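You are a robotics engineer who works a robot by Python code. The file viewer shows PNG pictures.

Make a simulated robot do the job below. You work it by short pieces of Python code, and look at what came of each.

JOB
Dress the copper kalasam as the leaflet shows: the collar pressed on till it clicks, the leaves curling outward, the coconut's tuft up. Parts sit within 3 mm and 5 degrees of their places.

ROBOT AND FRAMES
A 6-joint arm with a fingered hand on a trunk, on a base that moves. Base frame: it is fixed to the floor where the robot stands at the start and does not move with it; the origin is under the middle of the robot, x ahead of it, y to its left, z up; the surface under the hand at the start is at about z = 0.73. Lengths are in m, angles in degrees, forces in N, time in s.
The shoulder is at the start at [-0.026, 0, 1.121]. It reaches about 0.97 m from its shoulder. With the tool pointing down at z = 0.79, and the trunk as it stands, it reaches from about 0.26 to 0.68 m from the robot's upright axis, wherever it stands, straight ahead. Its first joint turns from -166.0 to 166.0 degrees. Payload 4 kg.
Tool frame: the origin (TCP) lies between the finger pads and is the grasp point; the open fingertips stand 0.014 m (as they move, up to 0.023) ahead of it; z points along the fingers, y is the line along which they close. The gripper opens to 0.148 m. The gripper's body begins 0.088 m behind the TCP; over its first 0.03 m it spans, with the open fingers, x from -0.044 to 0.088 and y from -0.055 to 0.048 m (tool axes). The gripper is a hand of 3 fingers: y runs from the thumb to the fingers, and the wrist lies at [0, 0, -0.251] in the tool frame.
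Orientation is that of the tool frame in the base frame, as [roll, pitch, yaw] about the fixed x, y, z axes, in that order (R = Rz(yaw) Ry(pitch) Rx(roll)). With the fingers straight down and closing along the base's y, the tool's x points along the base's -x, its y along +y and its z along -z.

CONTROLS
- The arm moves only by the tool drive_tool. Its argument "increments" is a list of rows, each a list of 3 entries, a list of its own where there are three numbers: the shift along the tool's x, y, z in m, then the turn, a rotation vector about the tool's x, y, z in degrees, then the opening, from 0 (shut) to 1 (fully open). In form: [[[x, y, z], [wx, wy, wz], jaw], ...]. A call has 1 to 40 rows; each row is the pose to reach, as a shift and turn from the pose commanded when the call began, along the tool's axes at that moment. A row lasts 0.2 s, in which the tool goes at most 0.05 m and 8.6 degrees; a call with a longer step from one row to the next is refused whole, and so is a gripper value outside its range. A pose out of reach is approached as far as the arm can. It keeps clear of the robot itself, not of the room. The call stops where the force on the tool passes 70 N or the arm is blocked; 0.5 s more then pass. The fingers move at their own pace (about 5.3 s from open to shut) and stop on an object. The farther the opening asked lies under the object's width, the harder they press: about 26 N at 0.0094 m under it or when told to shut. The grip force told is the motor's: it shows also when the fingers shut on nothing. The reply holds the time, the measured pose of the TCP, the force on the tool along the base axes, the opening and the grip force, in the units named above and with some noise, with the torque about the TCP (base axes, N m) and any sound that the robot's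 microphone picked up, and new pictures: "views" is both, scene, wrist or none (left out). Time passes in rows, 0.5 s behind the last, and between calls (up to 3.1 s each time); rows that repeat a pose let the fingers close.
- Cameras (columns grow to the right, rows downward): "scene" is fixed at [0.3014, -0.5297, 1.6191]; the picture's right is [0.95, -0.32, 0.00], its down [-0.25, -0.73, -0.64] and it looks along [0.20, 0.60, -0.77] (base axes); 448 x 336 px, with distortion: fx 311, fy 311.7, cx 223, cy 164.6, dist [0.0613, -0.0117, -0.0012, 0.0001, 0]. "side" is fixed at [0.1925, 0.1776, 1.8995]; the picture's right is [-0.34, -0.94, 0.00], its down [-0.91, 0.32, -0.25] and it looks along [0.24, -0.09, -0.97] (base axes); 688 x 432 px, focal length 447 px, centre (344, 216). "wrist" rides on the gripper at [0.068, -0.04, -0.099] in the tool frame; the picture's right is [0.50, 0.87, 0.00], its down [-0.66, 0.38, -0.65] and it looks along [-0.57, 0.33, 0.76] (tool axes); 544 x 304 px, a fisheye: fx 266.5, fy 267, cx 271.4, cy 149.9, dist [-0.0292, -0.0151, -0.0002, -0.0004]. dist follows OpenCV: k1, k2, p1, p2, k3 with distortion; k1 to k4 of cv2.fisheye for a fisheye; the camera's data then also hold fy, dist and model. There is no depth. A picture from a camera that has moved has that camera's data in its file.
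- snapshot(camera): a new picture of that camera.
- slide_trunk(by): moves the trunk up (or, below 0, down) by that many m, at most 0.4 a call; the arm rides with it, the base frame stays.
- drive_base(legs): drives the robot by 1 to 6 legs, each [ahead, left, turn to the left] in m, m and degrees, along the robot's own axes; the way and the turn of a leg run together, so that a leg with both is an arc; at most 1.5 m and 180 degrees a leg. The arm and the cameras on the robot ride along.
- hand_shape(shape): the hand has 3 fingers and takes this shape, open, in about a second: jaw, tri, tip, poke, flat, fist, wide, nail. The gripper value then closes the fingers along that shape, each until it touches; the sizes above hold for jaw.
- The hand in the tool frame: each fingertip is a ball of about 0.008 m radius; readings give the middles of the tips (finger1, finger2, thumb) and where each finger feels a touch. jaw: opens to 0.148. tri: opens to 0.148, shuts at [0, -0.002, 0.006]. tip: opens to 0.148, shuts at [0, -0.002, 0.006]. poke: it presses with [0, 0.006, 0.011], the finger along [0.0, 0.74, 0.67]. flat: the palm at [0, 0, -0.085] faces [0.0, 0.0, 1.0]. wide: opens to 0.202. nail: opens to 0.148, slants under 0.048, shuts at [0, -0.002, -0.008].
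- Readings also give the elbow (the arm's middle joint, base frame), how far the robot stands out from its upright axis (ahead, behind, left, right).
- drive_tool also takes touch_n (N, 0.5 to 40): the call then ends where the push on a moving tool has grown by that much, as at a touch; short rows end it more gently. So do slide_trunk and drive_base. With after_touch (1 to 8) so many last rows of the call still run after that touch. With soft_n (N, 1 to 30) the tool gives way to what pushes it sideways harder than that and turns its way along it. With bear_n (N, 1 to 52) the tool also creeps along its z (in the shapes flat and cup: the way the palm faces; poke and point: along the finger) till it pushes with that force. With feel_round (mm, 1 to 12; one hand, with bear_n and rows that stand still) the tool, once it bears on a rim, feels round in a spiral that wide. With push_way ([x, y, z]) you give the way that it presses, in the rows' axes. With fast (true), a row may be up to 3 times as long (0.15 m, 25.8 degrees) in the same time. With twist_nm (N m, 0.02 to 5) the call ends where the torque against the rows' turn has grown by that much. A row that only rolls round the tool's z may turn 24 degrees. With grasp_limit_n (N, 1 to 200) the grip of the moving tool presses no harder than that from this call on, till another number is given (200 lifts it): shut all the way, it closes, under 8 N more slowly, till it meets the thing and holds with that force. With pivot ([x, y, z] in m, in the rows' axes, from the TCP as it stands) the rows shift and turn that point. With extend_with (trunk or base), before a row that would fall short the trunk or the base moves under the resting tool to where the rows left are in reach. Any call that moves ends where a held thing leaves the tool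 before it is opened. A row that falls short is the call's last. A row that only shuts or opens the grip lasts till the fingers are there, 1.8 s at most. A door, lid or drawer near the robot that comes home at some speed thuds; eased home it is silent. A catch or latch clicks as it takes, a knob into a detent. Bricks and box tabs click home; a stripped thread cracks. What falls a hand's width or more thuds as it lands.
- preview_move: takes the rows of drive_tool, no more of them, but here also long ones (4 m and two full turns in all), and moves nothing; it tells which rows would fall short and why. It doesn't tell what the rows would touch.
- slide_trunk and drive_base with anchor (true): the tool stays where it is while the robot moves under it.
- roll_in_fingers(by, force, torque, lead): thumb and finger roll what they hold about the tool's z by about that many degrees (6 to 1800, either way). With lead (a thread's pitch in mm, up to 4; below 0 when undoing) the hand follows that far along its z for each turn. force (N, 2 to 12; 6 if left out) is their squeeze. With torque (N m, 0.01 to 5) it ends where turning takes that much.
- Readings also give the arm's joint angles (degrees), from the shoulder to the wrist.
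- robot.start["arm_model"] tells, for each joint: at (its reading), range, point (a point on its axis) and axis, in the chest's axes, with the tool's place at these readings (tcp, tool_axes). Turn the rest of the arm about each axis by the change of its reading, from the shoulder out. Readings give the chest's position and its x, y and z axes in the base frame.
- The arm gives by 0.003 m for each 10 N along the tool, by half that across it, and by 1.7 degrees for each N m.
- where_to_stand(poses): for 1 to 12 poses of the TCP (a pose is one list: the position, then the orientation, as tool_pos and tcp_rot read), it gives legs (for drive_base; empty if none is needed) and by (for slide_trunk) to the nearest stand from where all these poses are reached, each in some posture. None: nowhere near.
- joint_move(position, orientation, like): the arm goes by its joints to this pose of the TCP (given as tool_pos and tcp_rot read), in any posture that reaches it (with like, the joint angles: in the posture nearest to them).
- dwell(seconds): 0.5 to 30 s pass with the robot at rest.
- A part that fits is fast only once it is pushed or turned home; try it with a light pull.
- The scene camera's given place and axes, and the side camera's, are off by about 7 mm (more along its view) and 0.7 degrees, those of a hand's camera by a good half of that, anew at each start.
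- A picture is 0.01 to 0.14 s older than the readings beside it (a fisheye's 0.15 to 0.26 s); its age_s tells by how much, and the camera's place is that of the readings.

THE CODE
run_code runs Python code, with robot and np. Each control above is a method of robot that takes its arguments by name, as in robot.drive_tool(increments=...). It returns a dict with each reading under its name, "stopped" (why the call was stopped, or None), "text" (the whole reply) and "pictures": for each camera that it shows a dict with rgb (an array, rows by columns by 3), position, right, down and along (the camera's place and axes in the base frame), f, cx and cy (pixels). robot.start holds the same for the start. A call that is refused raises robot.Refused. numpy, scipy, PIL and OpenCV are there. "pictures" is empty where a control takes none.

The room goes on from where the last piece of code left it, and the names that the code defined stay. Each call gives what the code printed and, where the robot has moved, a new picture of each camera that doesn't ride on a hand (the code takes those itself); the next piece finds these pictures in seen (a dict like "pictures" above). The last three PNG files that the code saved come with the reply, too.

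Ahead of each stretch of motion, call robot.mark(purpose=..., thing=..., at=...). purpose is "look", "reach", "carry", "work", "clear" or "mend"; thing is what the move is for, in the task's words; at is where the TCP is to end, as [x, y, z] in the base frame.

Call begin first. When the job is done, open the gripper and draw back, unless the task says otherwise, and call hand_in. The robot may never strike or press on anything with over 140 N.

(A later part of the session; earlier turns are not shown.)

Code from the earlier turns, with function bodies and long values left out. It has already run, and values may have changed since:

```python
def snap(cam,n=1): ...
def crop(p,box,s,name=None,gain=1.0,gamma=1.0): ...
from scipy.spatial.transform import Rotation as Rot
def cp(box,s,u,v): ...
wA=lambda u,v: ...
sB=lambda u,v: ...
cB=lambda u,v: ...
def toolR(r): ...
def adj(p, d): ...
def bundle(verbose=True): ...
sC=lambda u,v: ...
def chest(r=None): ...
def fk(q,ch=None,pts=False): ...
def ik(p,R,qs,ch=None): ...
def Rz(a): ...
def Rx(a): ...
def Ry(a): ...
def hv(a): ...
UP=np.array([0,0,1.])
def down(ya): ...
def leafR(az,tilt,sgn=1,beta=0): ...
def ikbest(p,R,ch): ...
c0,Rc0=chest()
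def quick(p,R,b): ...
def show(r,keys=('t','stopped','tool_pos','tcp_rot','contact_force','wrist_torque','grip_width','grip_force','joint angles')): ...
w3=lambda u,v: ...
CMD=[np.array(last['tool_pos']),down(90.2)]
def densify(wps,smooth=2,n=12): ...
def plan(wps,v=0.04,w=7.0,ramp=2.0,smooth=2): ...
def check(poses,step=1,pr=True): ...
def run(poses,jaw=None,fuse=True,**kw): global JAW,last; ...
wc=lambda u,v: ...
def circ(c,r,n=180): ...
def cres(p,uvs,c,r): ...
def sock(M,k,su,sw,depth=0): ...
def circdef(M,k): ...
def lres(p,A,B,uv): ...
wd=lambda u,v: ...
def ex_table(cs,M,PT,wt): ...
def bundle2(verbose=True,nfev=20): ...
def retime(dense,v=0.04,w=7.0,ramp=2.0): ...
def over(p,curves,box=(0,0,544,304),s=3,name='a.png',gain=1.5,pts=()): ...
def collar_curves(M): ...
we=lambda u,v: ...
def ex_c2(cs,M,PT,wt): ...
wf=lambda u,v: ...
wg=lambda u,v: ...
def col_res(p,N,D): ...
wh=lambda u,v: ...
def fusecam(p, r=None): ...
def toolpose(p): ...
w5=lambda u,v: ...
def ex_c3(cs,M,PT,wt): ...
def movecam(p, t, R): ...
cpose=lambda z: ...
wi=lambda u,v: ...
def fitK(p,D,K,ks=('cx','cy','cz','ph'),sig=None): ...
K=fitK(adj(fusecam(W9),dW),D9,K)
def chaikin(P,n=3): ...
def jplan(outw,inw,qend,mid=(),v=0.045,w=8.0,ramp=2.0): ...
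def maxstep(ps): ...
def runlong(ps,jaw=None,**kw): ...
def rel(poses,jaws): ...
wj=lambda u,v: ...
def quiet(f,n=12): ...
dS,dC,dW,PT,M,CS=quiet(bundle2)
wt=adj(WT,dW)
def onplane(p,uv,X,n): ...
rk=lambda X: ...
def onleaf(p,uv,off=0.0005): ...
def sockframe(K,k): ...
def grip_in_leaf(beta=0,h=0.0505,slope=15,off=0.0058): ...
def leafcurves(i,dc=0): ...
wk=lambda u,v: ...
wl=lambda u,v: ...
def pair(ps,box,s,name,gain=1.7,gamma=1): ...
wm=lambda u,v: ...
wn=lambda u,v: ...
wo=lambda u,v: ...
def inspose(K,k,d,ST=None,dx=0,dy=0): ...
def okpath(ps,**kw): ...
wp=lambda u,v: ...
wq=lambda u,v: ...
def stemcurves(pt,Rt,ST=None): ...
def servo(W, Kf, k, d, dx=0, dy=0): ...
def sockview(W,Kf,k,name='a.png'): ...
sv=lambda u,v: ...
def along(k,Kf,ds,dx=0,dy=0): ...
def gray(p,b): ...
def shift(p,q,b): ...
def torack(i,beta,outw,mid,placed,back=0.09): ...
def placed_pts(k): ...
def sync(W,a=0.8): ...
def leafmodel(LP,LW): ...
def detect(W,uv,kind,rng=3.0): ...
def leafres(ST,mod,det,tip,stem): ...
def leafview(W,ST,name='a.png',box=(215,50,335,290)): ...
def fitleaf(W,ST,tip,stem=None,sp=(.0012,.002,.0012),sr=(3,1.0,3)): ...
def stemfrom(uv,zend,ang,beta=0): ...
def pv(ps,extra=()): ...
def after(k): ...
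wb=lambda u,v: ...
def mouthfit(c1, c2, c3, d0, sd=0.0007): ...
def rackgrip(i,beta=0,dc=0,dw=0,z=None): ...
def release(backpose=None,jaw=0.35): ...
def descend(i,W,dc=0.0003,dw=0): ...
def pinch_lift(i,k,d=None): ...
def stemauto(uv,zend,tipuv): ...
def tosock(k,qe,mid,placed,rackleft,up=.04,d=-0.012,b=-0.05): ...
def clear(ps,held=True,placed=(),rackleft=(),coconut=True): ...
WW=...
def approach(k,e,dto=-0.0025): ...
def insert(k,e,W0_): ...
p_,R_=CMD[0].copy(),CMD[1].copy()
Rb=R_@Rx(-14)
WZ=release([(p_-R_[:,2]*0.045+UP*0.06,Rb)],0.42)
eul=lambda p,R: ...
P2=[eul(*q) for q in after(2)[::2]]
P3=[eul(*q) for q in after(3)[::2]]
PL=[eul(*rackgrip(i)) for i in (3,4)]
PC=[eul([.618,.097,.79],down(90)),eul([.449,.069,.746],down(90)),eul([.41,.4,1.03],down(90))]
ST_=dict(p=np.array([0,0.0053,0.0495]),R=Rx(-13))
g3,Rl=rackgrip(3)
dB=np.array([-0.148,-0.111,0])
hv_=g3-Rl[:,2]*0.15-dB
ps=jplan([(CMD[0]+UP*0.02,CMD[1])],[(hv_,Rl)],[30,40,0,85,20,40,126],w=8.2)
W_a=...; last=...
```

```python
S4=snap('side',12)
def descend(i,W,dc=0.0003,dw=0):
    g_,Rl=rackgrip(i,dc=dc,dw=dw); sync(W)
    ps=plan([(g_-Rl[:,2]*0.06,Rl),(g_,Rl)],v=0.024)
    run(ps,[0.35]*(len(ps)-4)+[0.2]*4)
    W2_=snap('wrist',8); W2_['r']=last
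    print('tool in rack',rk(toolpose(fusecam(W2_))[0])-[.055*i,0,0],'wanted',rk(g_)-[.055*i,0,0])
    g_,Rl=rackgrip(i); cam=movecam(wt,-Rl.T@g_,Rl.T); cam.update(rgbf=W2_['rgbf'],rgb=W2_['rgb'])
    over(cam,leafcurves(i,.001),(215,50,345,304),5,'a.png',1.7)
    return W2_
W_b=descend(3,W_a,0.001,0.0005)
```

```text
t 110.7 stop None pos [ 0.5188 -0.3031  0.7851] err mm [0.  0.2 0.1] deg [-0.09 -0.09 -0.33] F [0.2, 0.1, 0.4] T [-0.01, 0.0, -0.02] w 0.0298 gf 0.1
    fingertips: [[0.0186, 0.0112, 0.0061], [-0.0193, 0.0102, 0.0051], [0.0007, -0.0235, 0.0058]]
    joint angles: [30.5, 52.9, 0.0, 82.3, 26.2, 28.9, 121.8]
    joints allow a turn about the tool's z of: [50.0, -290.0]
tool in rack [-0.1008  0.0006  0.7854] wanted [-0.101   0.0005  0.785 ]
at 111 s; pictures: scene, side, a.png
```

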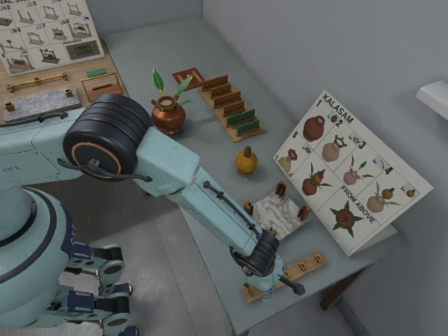

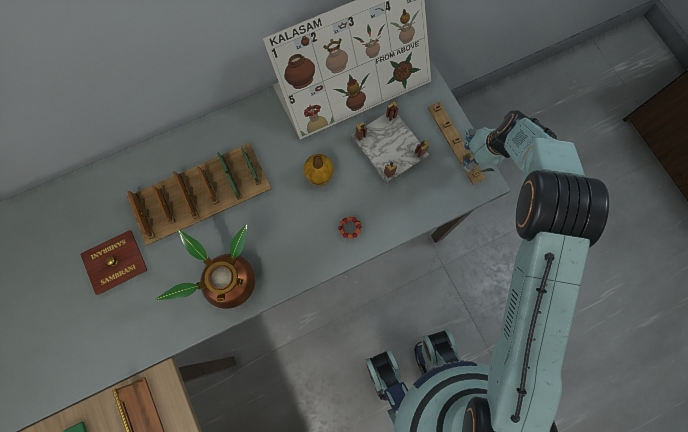

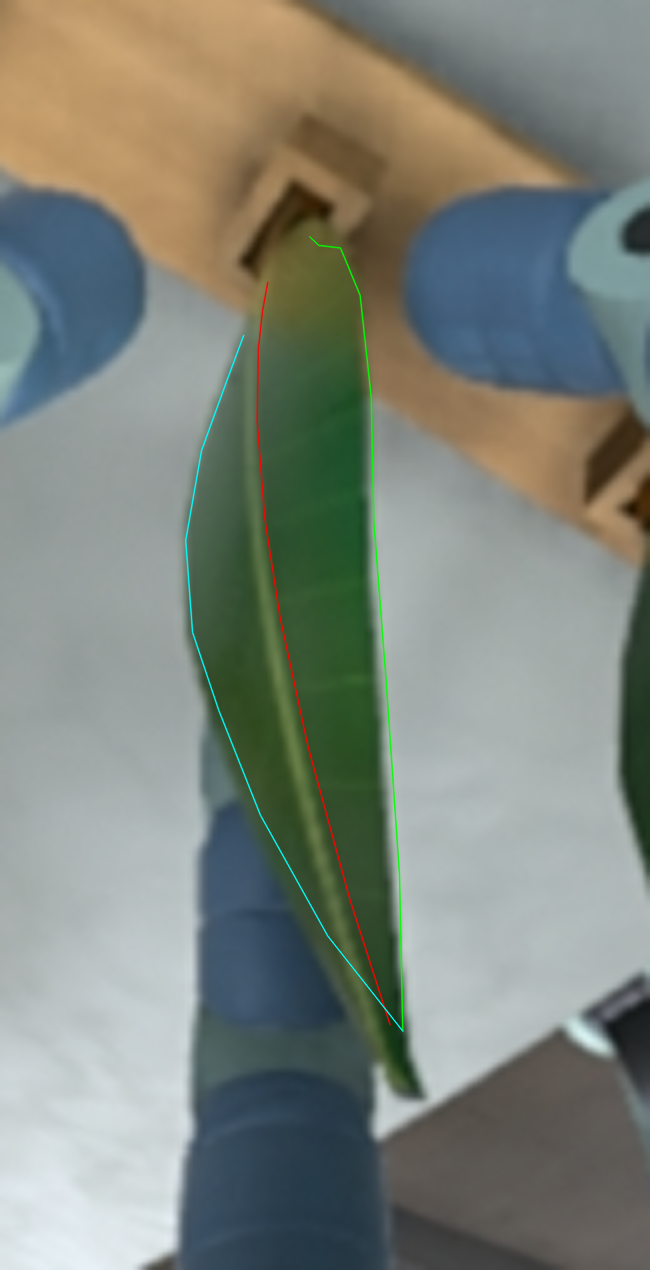

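```python
W_c,W_d=pinch_lift(3,2,[-0.0004,-0.0007,0])
```

```text
t 113.2 stop None pos [ 0.5184 -0.3036  0.7857] err mm [-1.  -0.9  0.5] deg [-0.05 -0.06 -0.1 ] F [1.0, -0.6, -0.1] T [-0.01, -0.04, -0.01] w 0.0008 gf 9.8
    mean force: [0.66, 0.09, -0.01]
    fingertips: [[0.0058, 0.0051, 0.005], [-0.0066, 0.0052, 0.0052], [0.0003, -0.0089, 0.0066]]
    touch: [[0.0039, 0.0027, 0.0042], [-0.004, 0.0015, 0.0054], [0.0008, -0.003, 0.0058]]
    joint angles: [30.4, 52.9, 0.0, 82.4, 26.2, 28.8, 121.9]
    joints allow a turn about the tool's z of: [50.0, -290.0]
grasp [-0.1004  0.0004  0.7856] [-0.1012  0.0003  0.7854]
t 114.9 stop None pos [ 0.5208 -0.3032  0.8368] err mm [ 1.8 -0.1  1.4] deg [-0.03 -0.03 -0.16] F [0.4, 0.3, 0.4] T [0.0, 0.0, -0.02] w 0.0002 gf 9.9
    fingertips: [[0.0058, 0.0051, 0.005], [-0.0066, 0.0052, 0.0052], [0.0003, -0.0084, 0.0061]]
    touch: [[0.0047, 0.0015, 0.0062], [-0.0041, 0.0017, 0.0057], [-0.0003, -0.003, 0.0063]]
    joint angles: [30.7, 47.4, 0.0, 83.8, 23.4, 32.6, 124.8]
    joints allow a turn about the tool's z of: [40.0, -290.0]
at 115 s; pictures: scene, side, a.png, b.png
```

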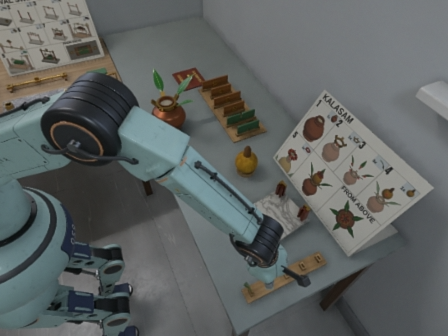

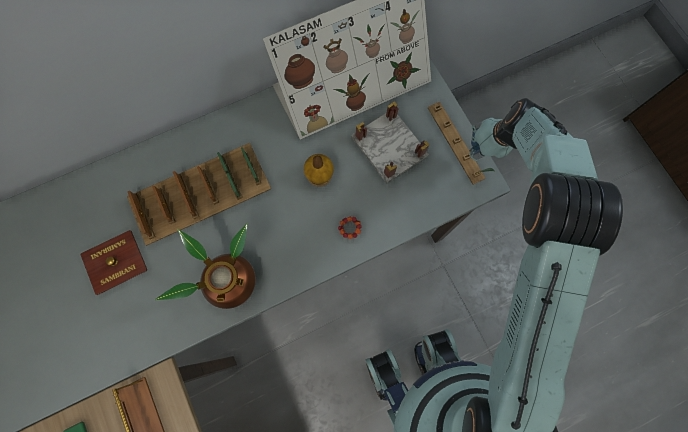

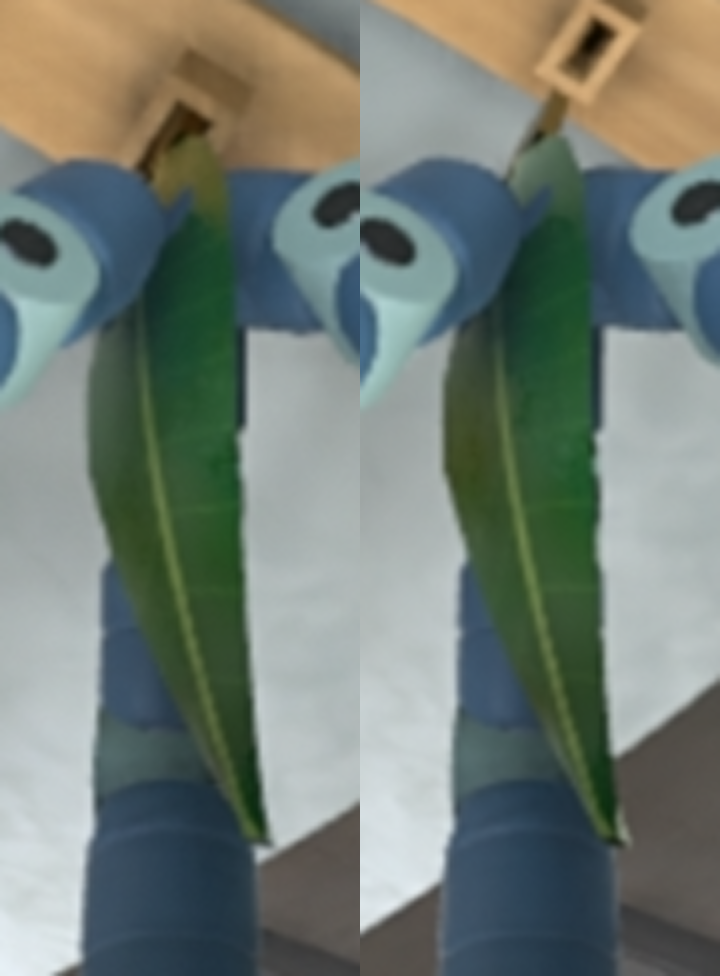

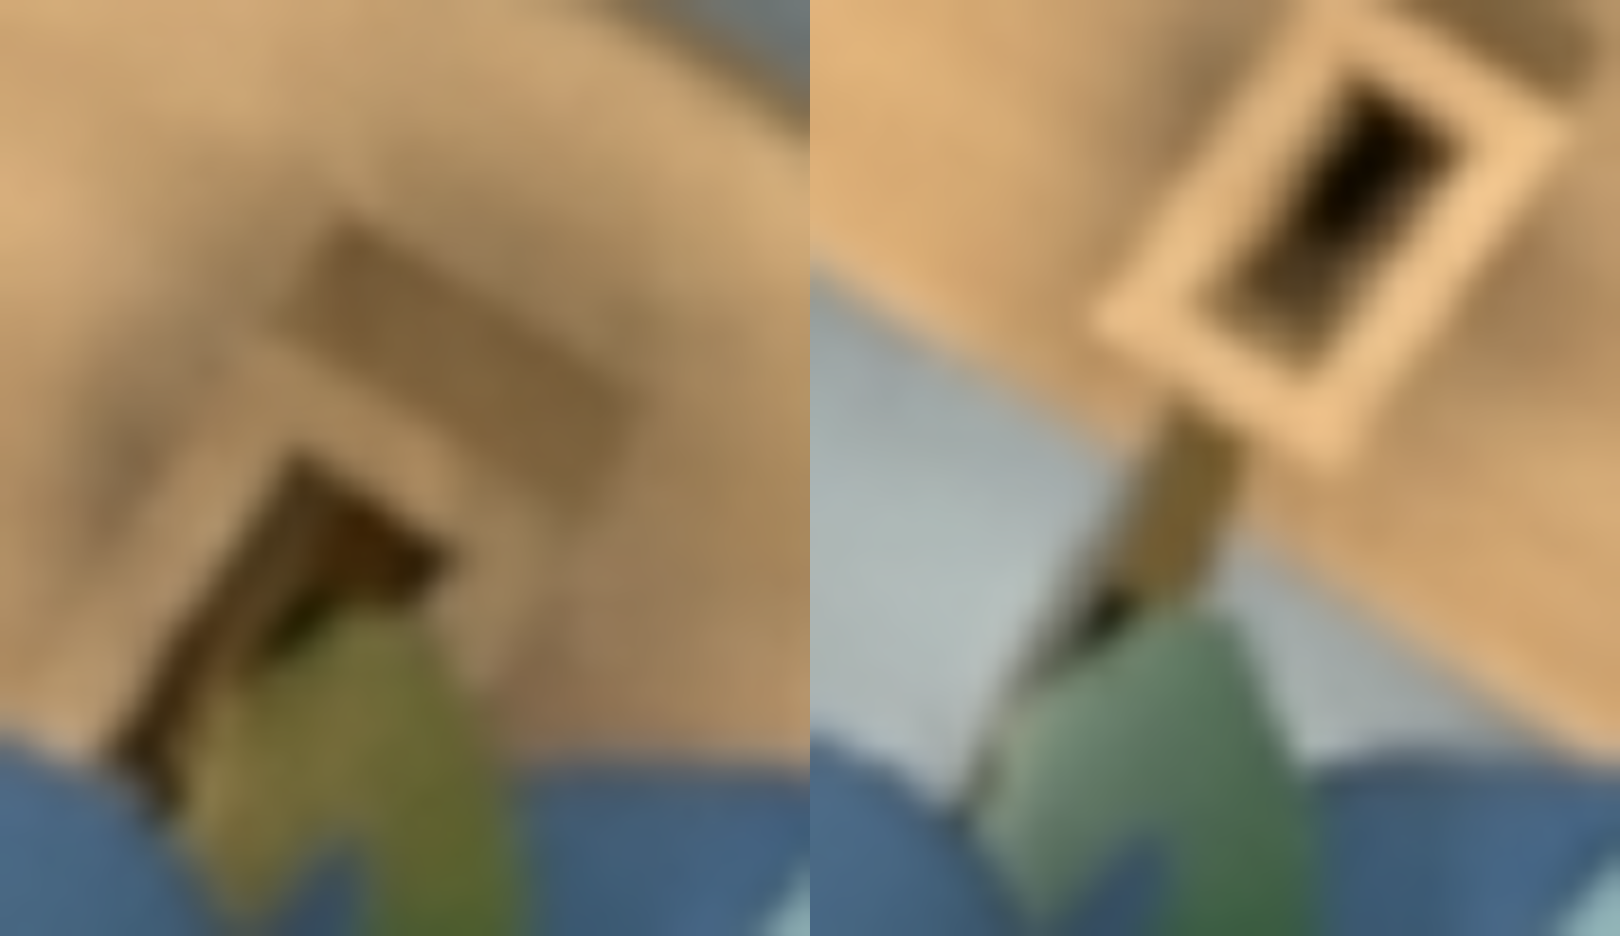

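```python
STEM=stemauto(sv(400,406),0.048,cp((230,60),4,258,843))
ps,ok=tosock(2,[-67,48,0,101,-80,59,-35],[[-22,30,0,85,-15,55,45],[-52,32,0,90,-52,60,-12]],[0,1,4],[4],up=.04,d=-0.013)
if ok and pv(ps,after(2)):
    runlong(ps)
    W_e=snap('wrist',12); W_e['r']=last
    sockview(W_e,K,2)
    over(adj(fusecam(W_e),dW),collar_curves(K),(195,0,305,120),10,'b.png',1.8)
    pair([W_d,W_e],(230,60,320,304),4,'c.png')
```

```text
stem end [0.0003 0.0037 0.048 ] tip [ 0.0003  0.0085 -0.0626] length 0.1107 stem angle 11.7
rows 49 max err 0.0 min margin 42.7 max dq [3. 4. 0. 1. 4. 4. 4.] end [-69.  45.   0. 101. -76.  59. -38.] min|q6| 33.0
{'leaflet': 0.247, 'coco': 0.092, 'collar': 0.003, 'leaf0': 0.087, 'leaf1': 0.048, 'leaf4': 0.04, 'rack4': 0.047, 'panels': 0.102}
[[0.52, -0.3, 0.84], [0.53, -0.26, 0.95], [0.55, -0.16, 0.96], [0.56, -0.06, 0.96], [0.55, 0.03, 0.97], [0.53, 0.11, 0.98], [0.51, 0.18, 0.99], [0.48, 0.24, 1.0], [0.46, 0.29, 1.01], [0.42, 0.34, 1.01], [0.37, 0.39, 1.0], [0.31, 0.43, 0.95], [0.32, 0.42, 0.91]] [0.044 8.057]
every row is in reach
every row is in reach
t 117.7 stop None pos [ 0.5537 -0.1559  0.9563] err mm [0.9 0.1 0.1] deg [0.34 0.17 0.24] F [0.3, 0.4, -0.8] T [-0.02, -0.01, 0.02] w 0.0009 gf 9.9
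    fingertips: [[0.0058, 0.0051, 0.005], [-0.0066, 0.0052, 0.0052], [-0.0003, -0.0086, 0.0061]]
    touch: [[0.003, 0.0019, 0.0063], [-0.003, 0.0015, 0.0054], [0.0002, -0.0028, 0.0065]]
    joint angles: [15.8, 34.8, 0.0, 83.1, 8.6, 47.5, 105.3]
    joints allow a turn about the tool's z of: [60.0, -270.0]
t 126.0 stop None pos [0.3162 0.4201 0.9075] err mm [-2.8 -2.   0.7] deg [0.23 0.09 0.33] F [-1.0, 0.1, -0.1] T [0.01, 0.01, 0.04] w 0.0008 gf 9.9
    fingertips: [[0.0058, 0.0051, 0.005], [-0.0066, 0.0052, 0.0052], [-0.0003, -0.0086, 0.0061]]
    touch: [[0.0036, 0.0008, 0.0063], [-0.0033, 0.0009, 0.0066], [-0.0002, -0.0032, 0.0059]]
    joint angles: [-69.0, 44.3, 0.0, 102.1, -76.4, 58.6, -37.5]
    joints allow a turn about the tool's z of: [210.0, -130.0]
stem end in socket frame (by readings) [ 0.0015  0.002  -0.0155]
at 126 s; pictures: scene, side, a.png, b.png, c.png
```

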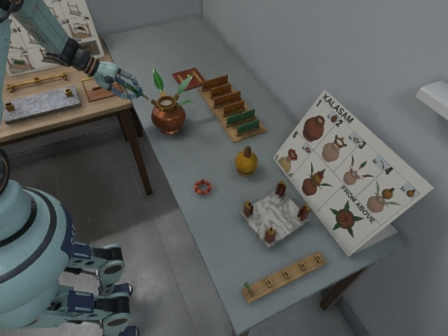

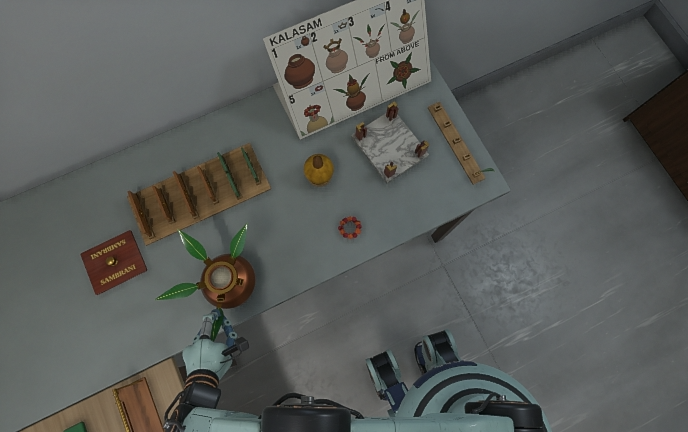

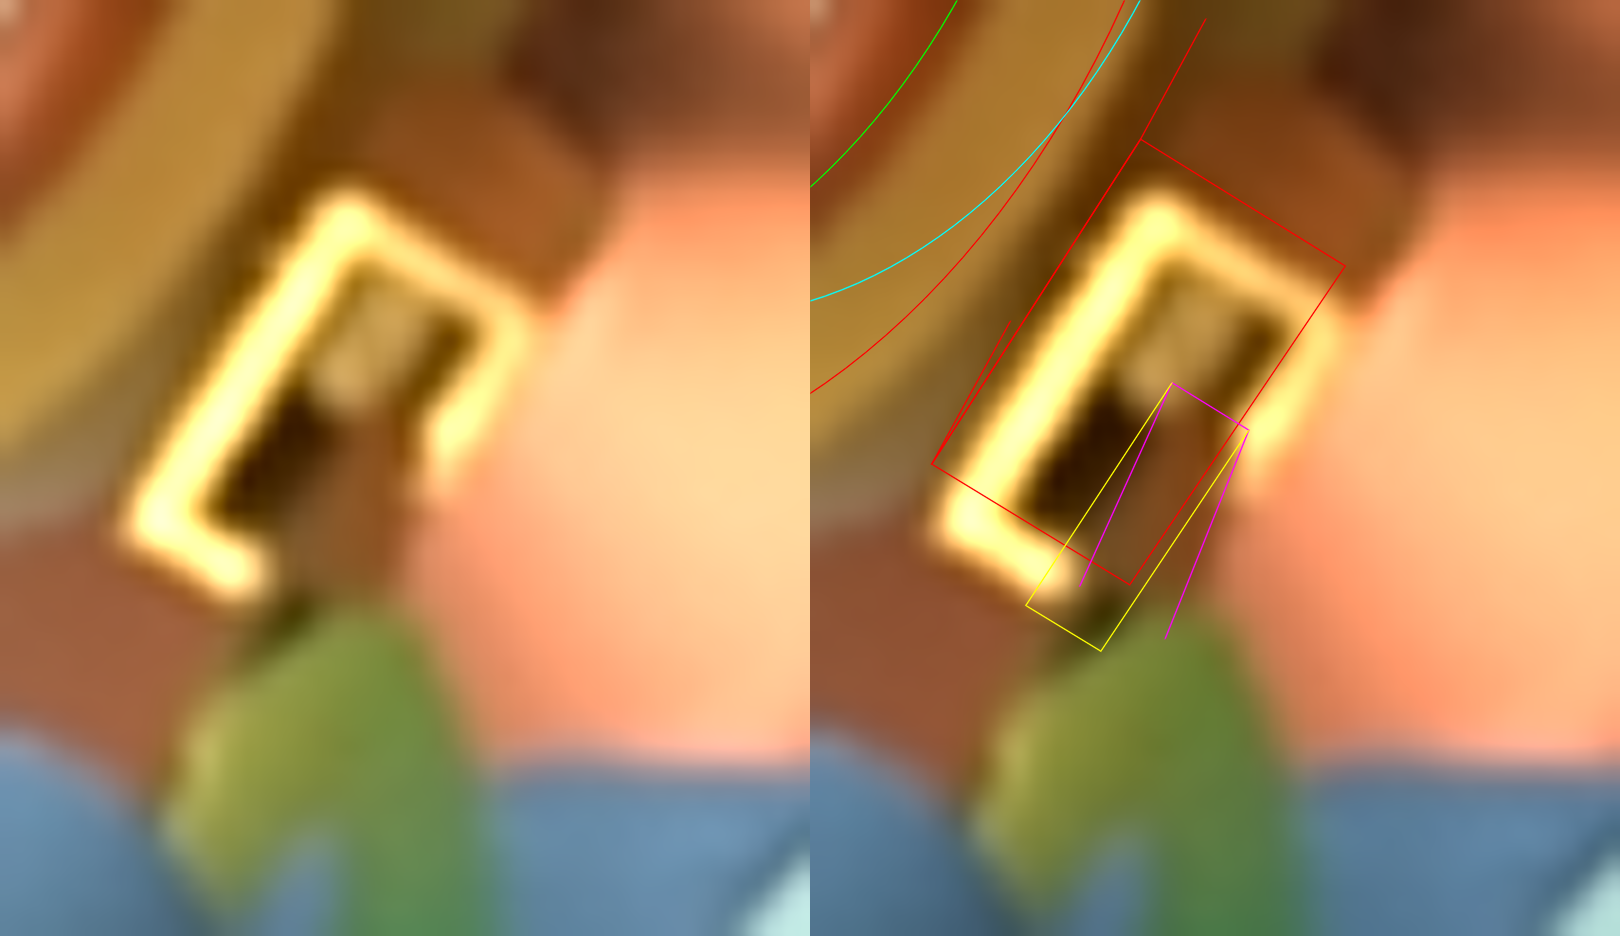

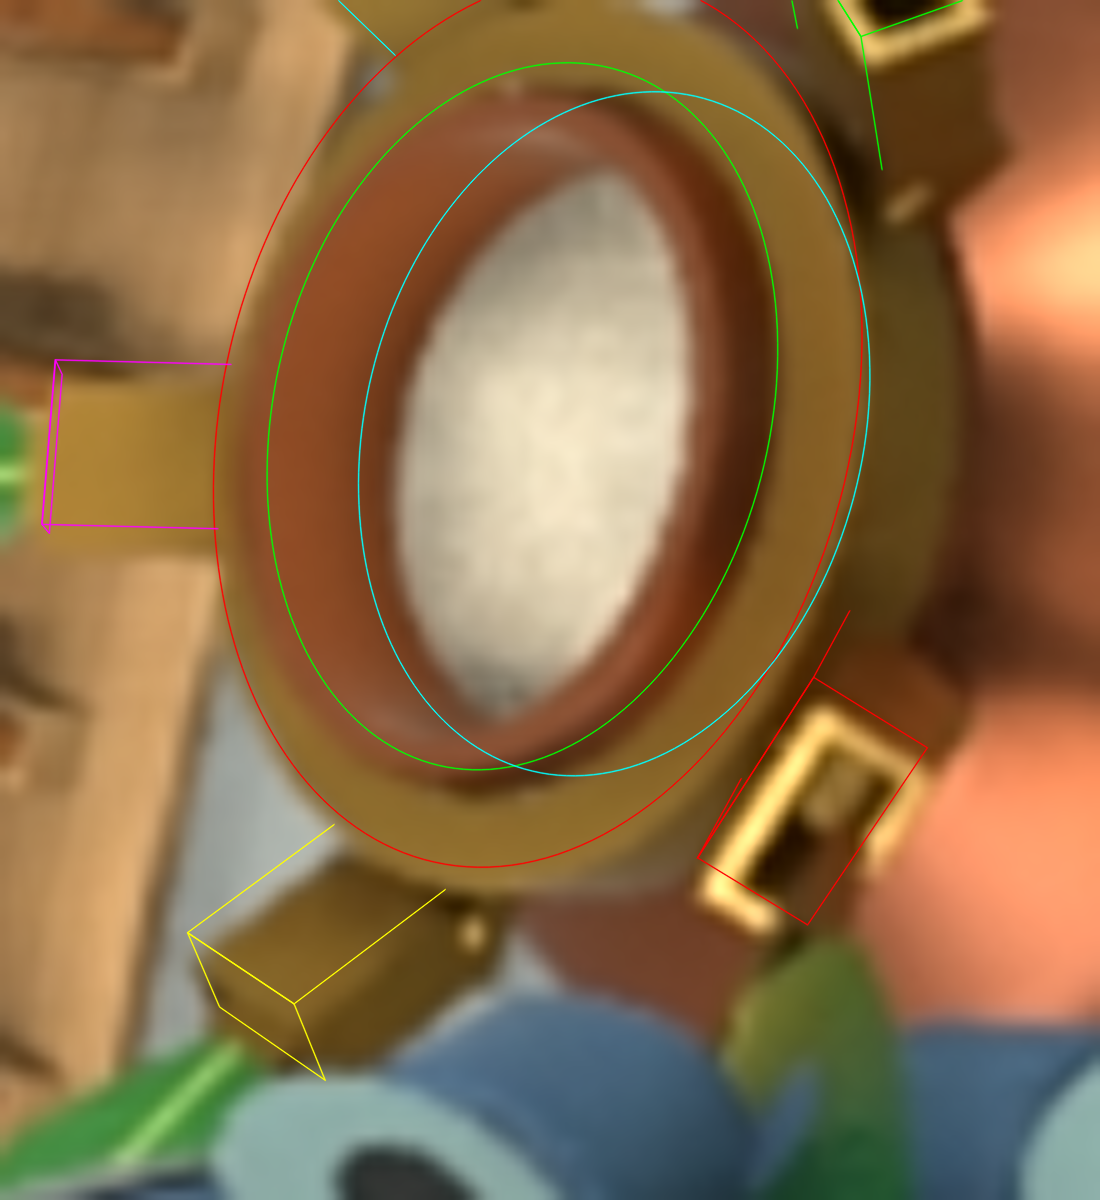

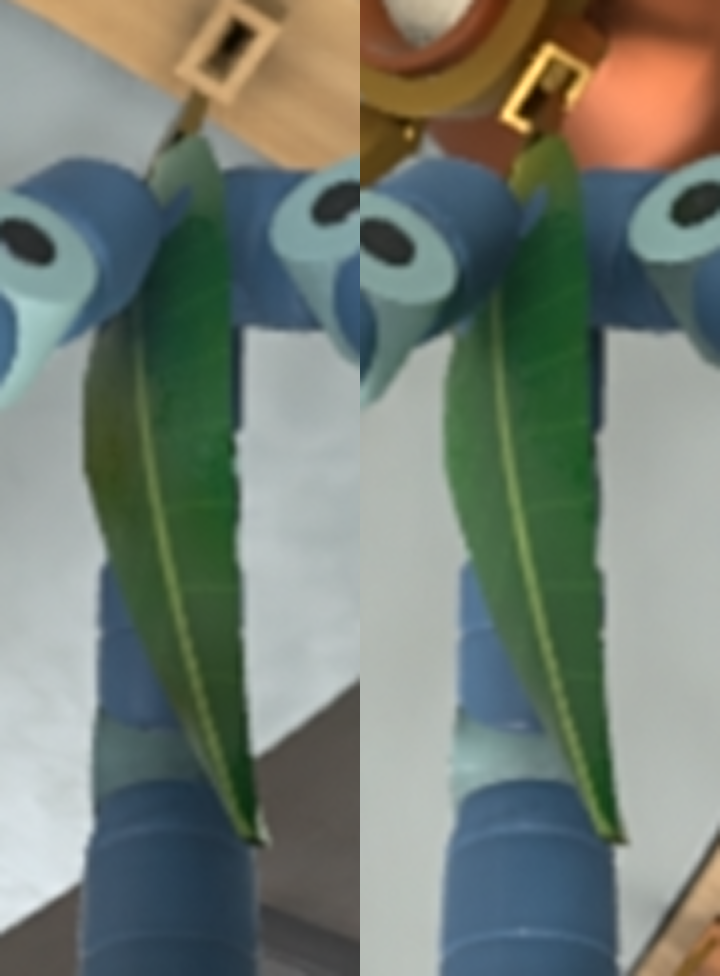

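```python
De=dict(pts=[(2,-1,1,sv(348,188)),(2,1,1,sv(549,318)),(2,-1,-1,sv(116,530))]*2+[(0,-1,-1,wb(56,380)),(0,-1,1,wb(42,547)),(1,-1,-1,wb(188,960)),(3,-1,-1,wb(866,67)),(3,1,-1,wb(998,16))],
 ci=[('co',[wb(*q) for q in [(630,4),(866,340),(485,892),(214,520),(300,205),(290,792),(770,695),(790,95)]])])
Ke=fitK(adj(fusecam(W_e),dW),De,K,sig=[.0015,.0015,.0015,.4])
pt,Rt=toolpose(fusecam(W_e)); o,Rs=sockframe(Ke,2); e0=Rs.T@(pt+Rt@STEM['p']-o); print(e0)
e=mouthfit(sv(348,188),sv(549,318),sv(116,530),e0[2])
W_f=approach(2,e,-0.003)
S5=snap('side',12); crop(S5,(195,270,250,335),14,'b.png',1.6)
```

```text
{'cx': 0.4081, 'cy': 0.4002, 'cz': 0.8552, 'ph': 21.7309} rms 0.84 max 2.2
[ 0.0026  0.0006 -0.014 ]
stem end in socket frame (picture) [ 0.0024  0.0008 -0.0137] [-1.   0.6 -0.4  0.3  1.5 -1.1  0.3]
t 127.1 stop None pos [0.3228 0.4223 0.9008] err mm [-2.6  0.4  1.7] deg [0.14 0.05 0.2 ] F [0.8, -0.7, -0.6] T [0.0, -0.03, -0.02] w 0.0008 gf 9.7
    fingertips: [[0.0058, 0.0051, 0.005], [-0.0066, 0.0052, 0.0052], [-0.0003, -0.0086, 0.0061]]
    touch: [[0.0036, 0.0012, 0.0058], [-0.0036, 0.0012, 0.0059], [0.0006, -0.0031, 0.0061]]
    joint angles: [-68.2, 45.4, 0.0, 101.2, -77.1, 58.0, -37.3]
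    joints allow a turn about the tool's z of: [210.0, -130.0]
stem end in socket frame (by readings) [-0.0008  0.0007 -0.0056]
at 127 s; pictures: scene, side, a.png, b.png
```

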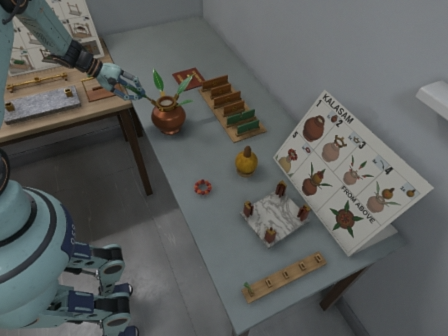

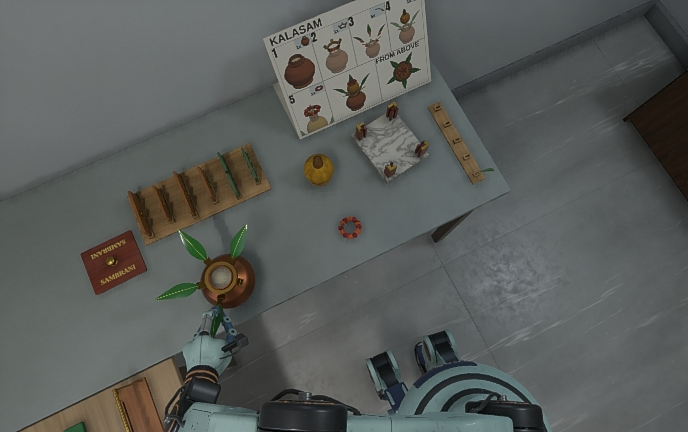

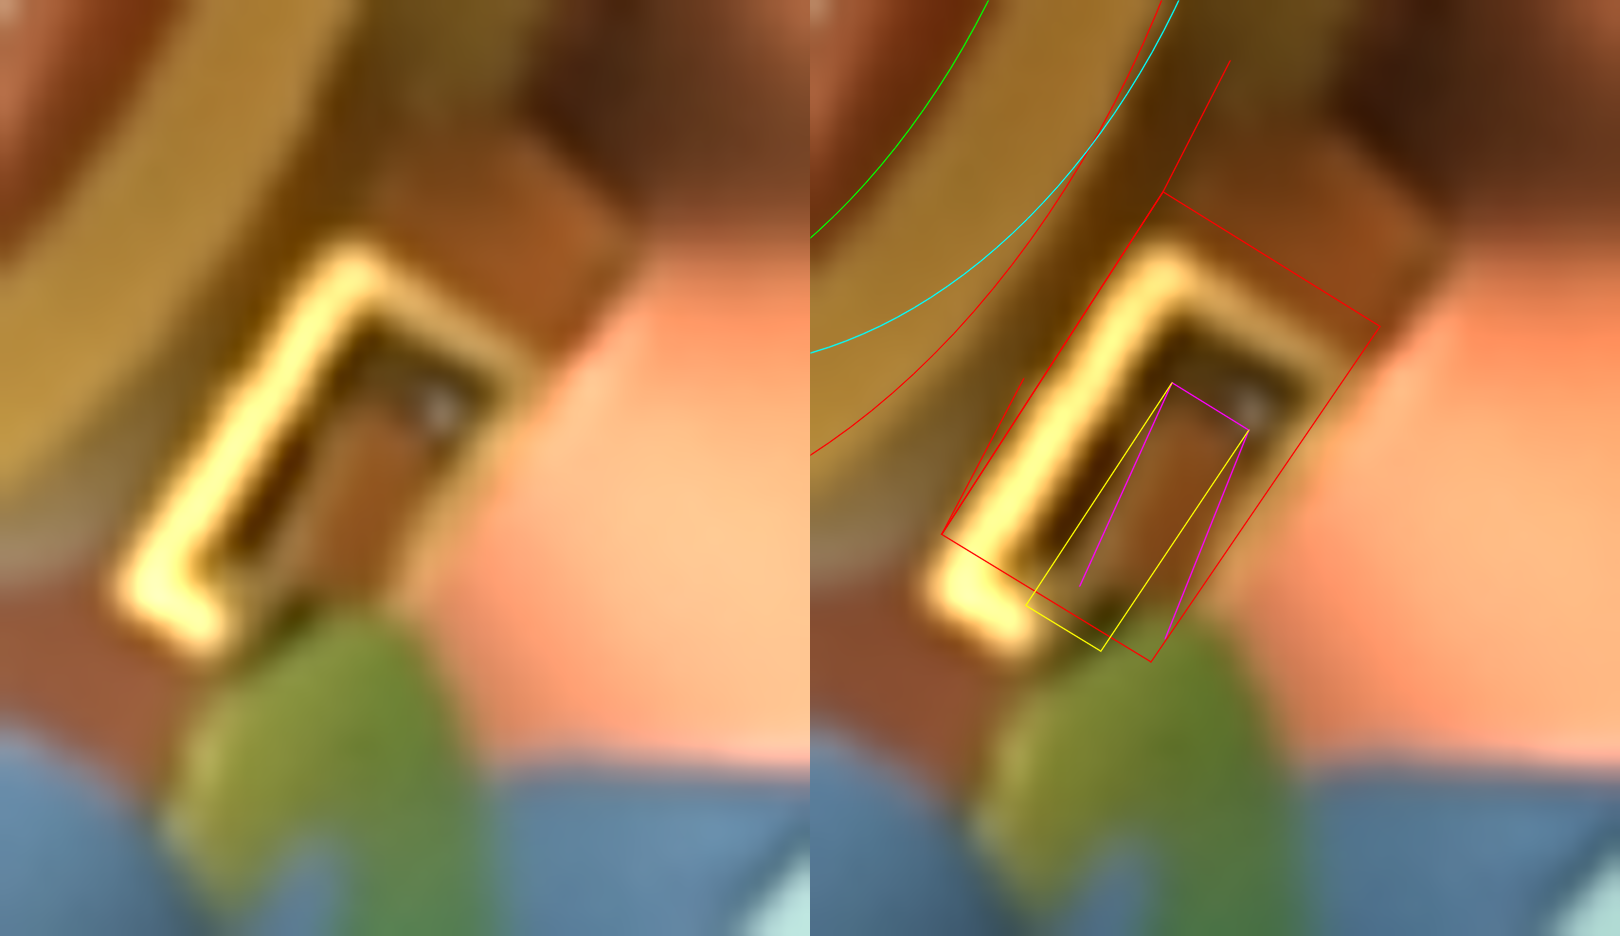

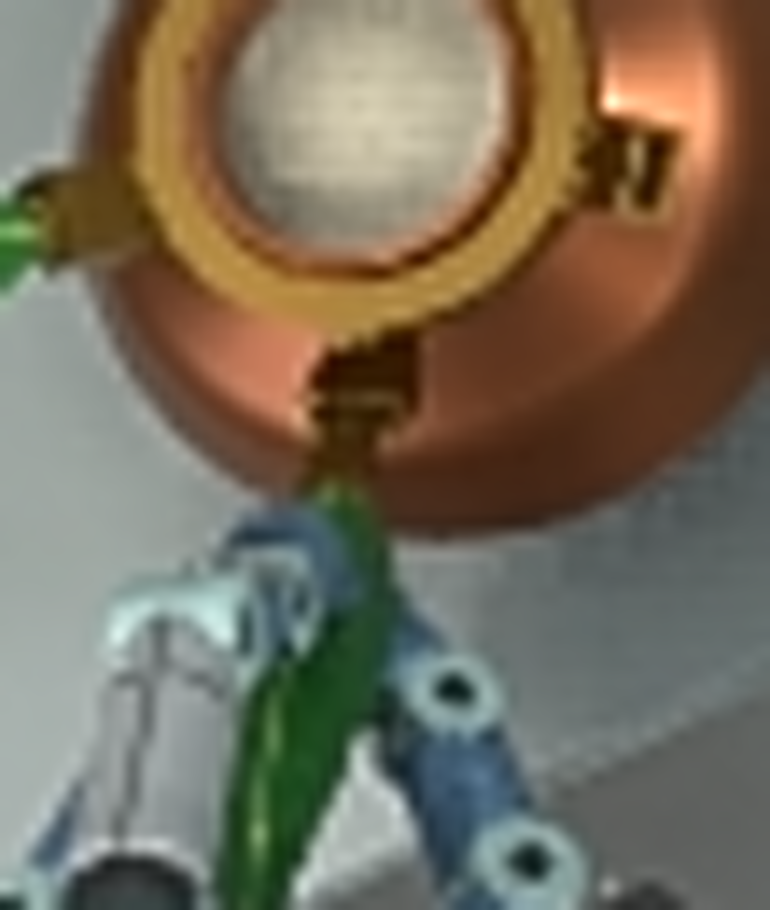

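```python
STEM=stemfrom(sv(394,414),0.048,11.7)
e=mouthfit(sv(355,238),sv(562,372),sv(108,594),-.0035)
W_g=insert(2,e,W_f)
```

```text
stem end in socket frame (picture) [-0.0003  0.0001 -0.0033] [-1.3  0.3  0.   0.5  1.4 -0.8  0.3]
t 129.6 stop stopped in row 10: the force on the tool changed by as much as was asked; the commanded pose now lies on the row's line, as far along as the tool got pos [0.3343 0.4192 0.8857] err mm [-4.1  0.9  3.8] deg [0.14 0.05 0.2 ] F [0.1, 0.3, 0.5] T [-0.01, 0.01, -0.03] w 0.0001 gf 10.2
    fingertips: [[0.0058, 0.0051, 0.005], [-0.0057, 0.0043, 0.0061], [-0.0003, -0.0096, 0.0071]]
    touch: [[0.0043, 0.0007, 0.0058], [-0.0047, 0.0005, 0.0058], [-0.0004, -0.0041, 0.0061]]
    joint angles: [-66.7, 47.1, 0.0, 100.4, -78.9, 57.1, -36.4]
    joints allow a turn about the tool's z of: [210.0, -130.0]
    stopped in row 10: the force on the tool changed by as much as was asked; the commanded pose now lies on the row's line, as far along as the tool got
stem end in socket frame (by readings) [-0.0008  0.001   0.0138]
at 130 s; pictures: scene, side, a.png, b.png
```

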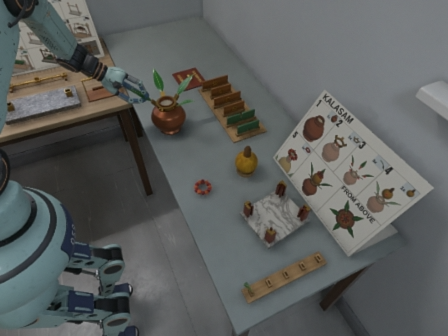

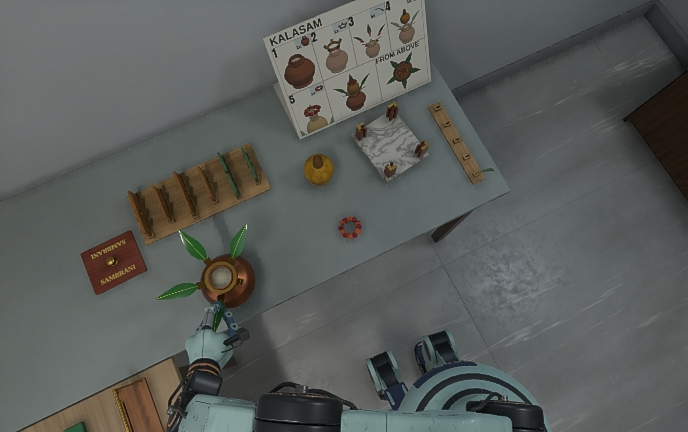

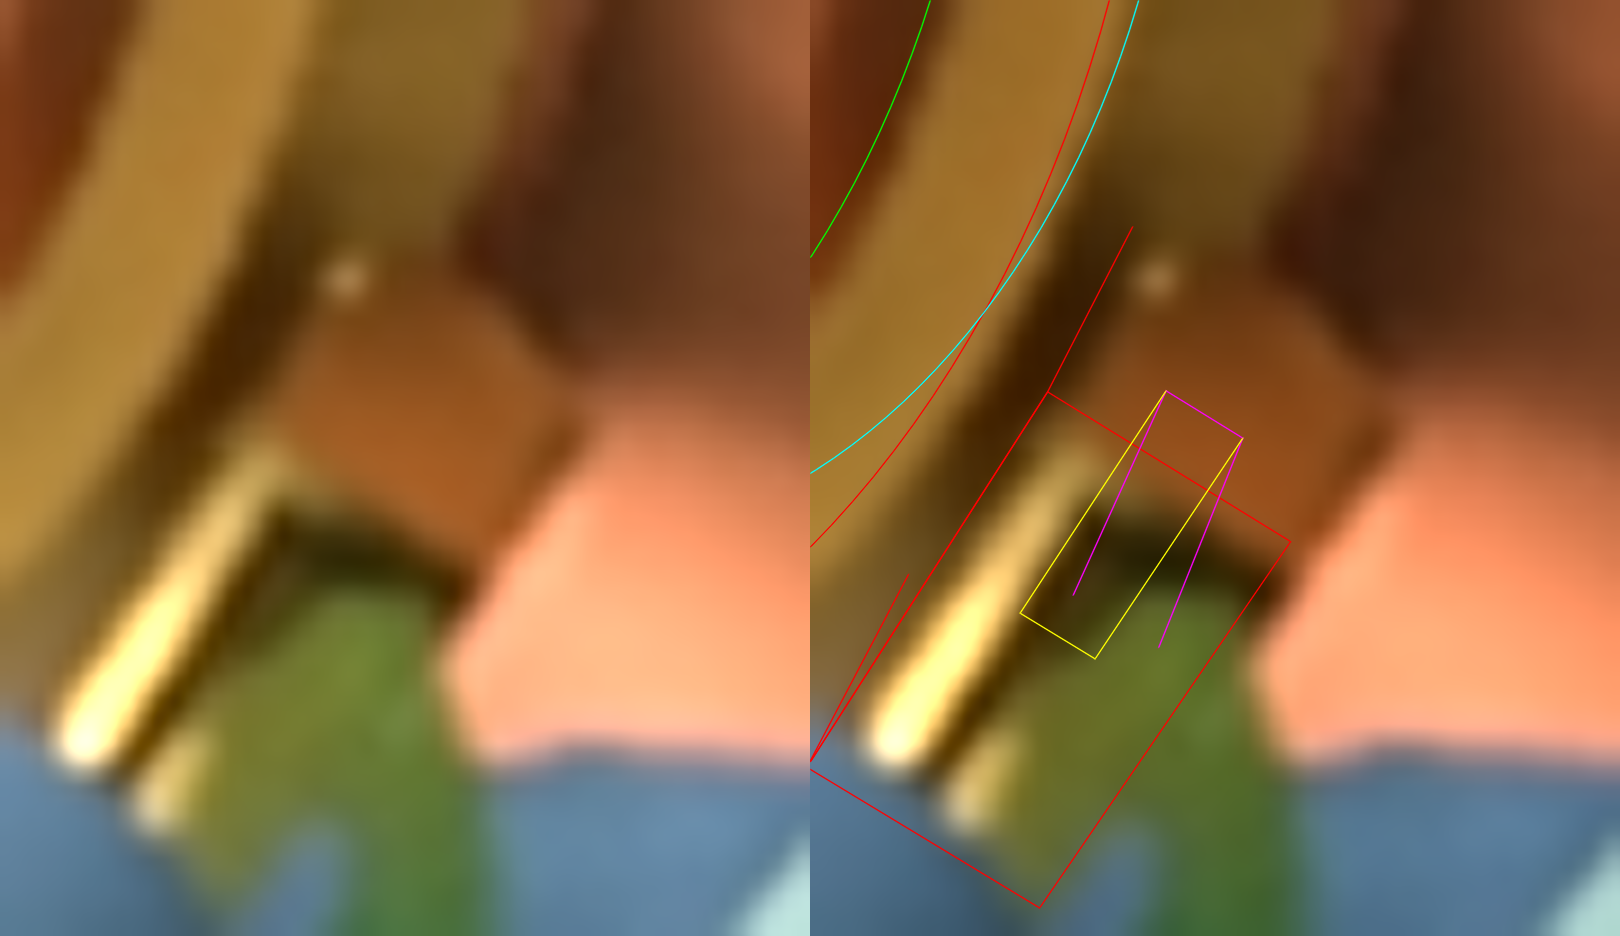

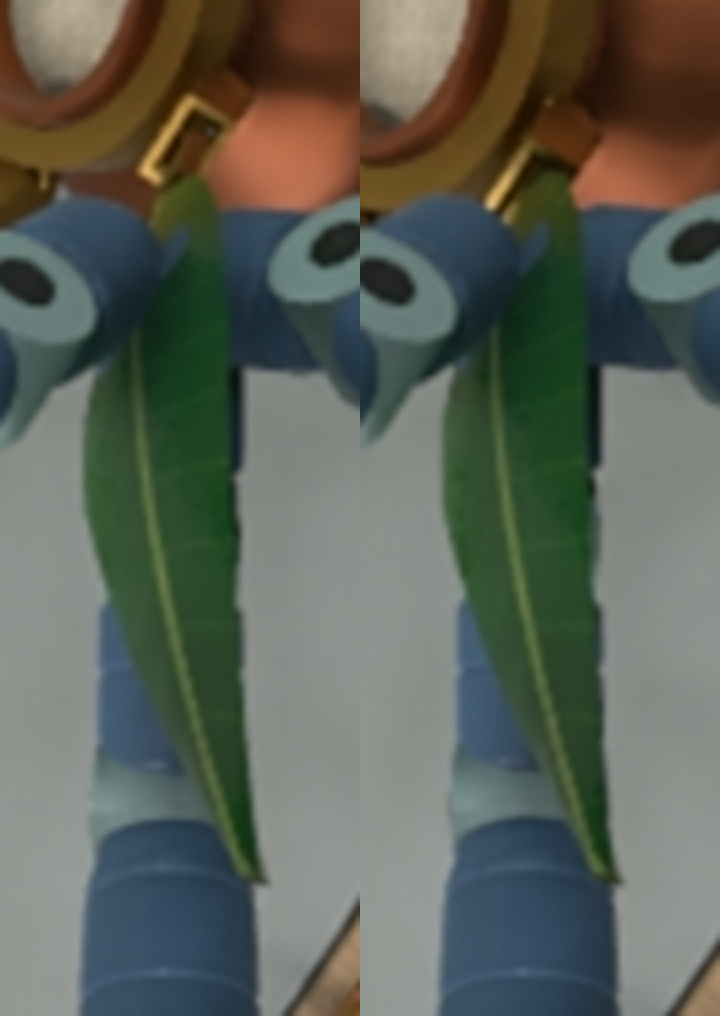

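```python
p_,R_=CMD[0].copy(),CMD[1].copy()
g4,Rl=rackgrip(4); qe=ik(g4,Rl,[33,50,0,91,29,25,115])[0]
outw=[(p_-R_[:,2]*d,R_) for d in (0.03,0.06,0.09)]+[(p_-R_[:,2]*0.1+UP*0.06,R_)]
ps=jplan(outw,[(g4-Rl[:,2]*0.16,Rl),(g4-Rl[:,2]*0.095,Rl)],qe,mid=[[-52,32,0,90,-52,60,-12],[-22,30,0,85,-15,55,45]],w=8.2,v=0.035)
Q=check(ps); ms=maxstep(ps); print(ms); i0=next(i for i,(p,R) in enumerate(ps) if (p_-p)@R_[:,2]>0.085); print(i0,[ (R_.T@(p-p_)).round(3).tolist() for p,R in ps[:i0+2]])
cl=clear(ps[i0:],held=False,placed=[0,1,2,4],rackleft=[4])
if pv(ps) and min(cl.values())>0 and ms[1]<8.6:
    h=max(len(ps)-40,i0+2)
    robot.mark(purpose='clear',thing='leaf',at=ps[h-1][0].tolist())
    run([tuple(CMD)]+ps[:h],0.35,fuse=False)
    W_h=snap('wrist',6); W_h['r']=last; crop(W_h,(100,0,450,220),4,'b.png',1.3)
    robot.mark(purpose='reach',thing='leaf',at=g4.tolist())
    run(ps[h:],0.35)
    W_i=snap('wrist',8); W_i['r']=last
    over(adj(fusecam(W_i),dW),leafcurves(4,.001),(200,0,400,170),6,pts=[PT['k1'],PT['k2']])
```

```text
rows 49 max err 0.0 min margin 44.4 max dq [3. 3. 0. 2. 3. 3. 4.] end [ 36.  37.   0.  99.  29.  30. 114.] min|q6| 30.0
(np.float64(0.03487399690481247), np.float64(8.170468587568608))
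3 [[-0.0, -0.0, -0.005], [-0.0, -0.0, -0.035], [-0.0, -0.0, -0.07], [-0.001, -0.012, -0.101], [-0.0, -0.038, -0.121]]
{'leaflet': 0.274, 'coco': 0.127, 'collar': 0.116, 'leaf0': 0.135, 'leaf1': 0.128, 'leaf2': 0.026, 'leaf4': 0.071, 'rack4': 0.018, 'panels': 0.13}
every row is in reach
t 133.1 stop None pos [0.3517 0.3958 1.0124] err mm [ 1.2  0.2 -0.2] deg [-0.09 -0.06 -0.06] F [0.4, 0.5, 0.5] T [0.0, -0.02, -0.01] w 0.0508 gf 0.0
    fingertips: [[0.0295, 0.0164, 0.006], [-0.0291, 0.0171, 0.006], [-0.0004, -0.0341, 0.0059]]
    joint angles: [-64.3, 32.9, 0.0, 95.8, -58.8, 63.5, -29.3]
    joints allow a turn about the tool's z of: [200.0, -140.0]
t 141.3 stop None pos [ 0.4408 -0.3136  0.8772] err mm [-1.3 -1.8  0.1] deg [-0.09 -0.09 -0.03] F [-0.7, -0.6, 0.1] T [0.01, -0.03, -0.01] w 0.0508 gf 0.3
    fingertips: [[0.0295, 0.0164, 0.006], [-0.0291, 0.0171, 0.006], [-0.0004, -0.0341, 0.0059]]
    joint angles: [36.2, 36.4, 0.0, 99.4, 28.8, 30.2, 113.8]
    joints allow a turn about the tool's z of: [60.0, -280.0]
at 141 s; pictures: scene, side, b.png, a.png
```

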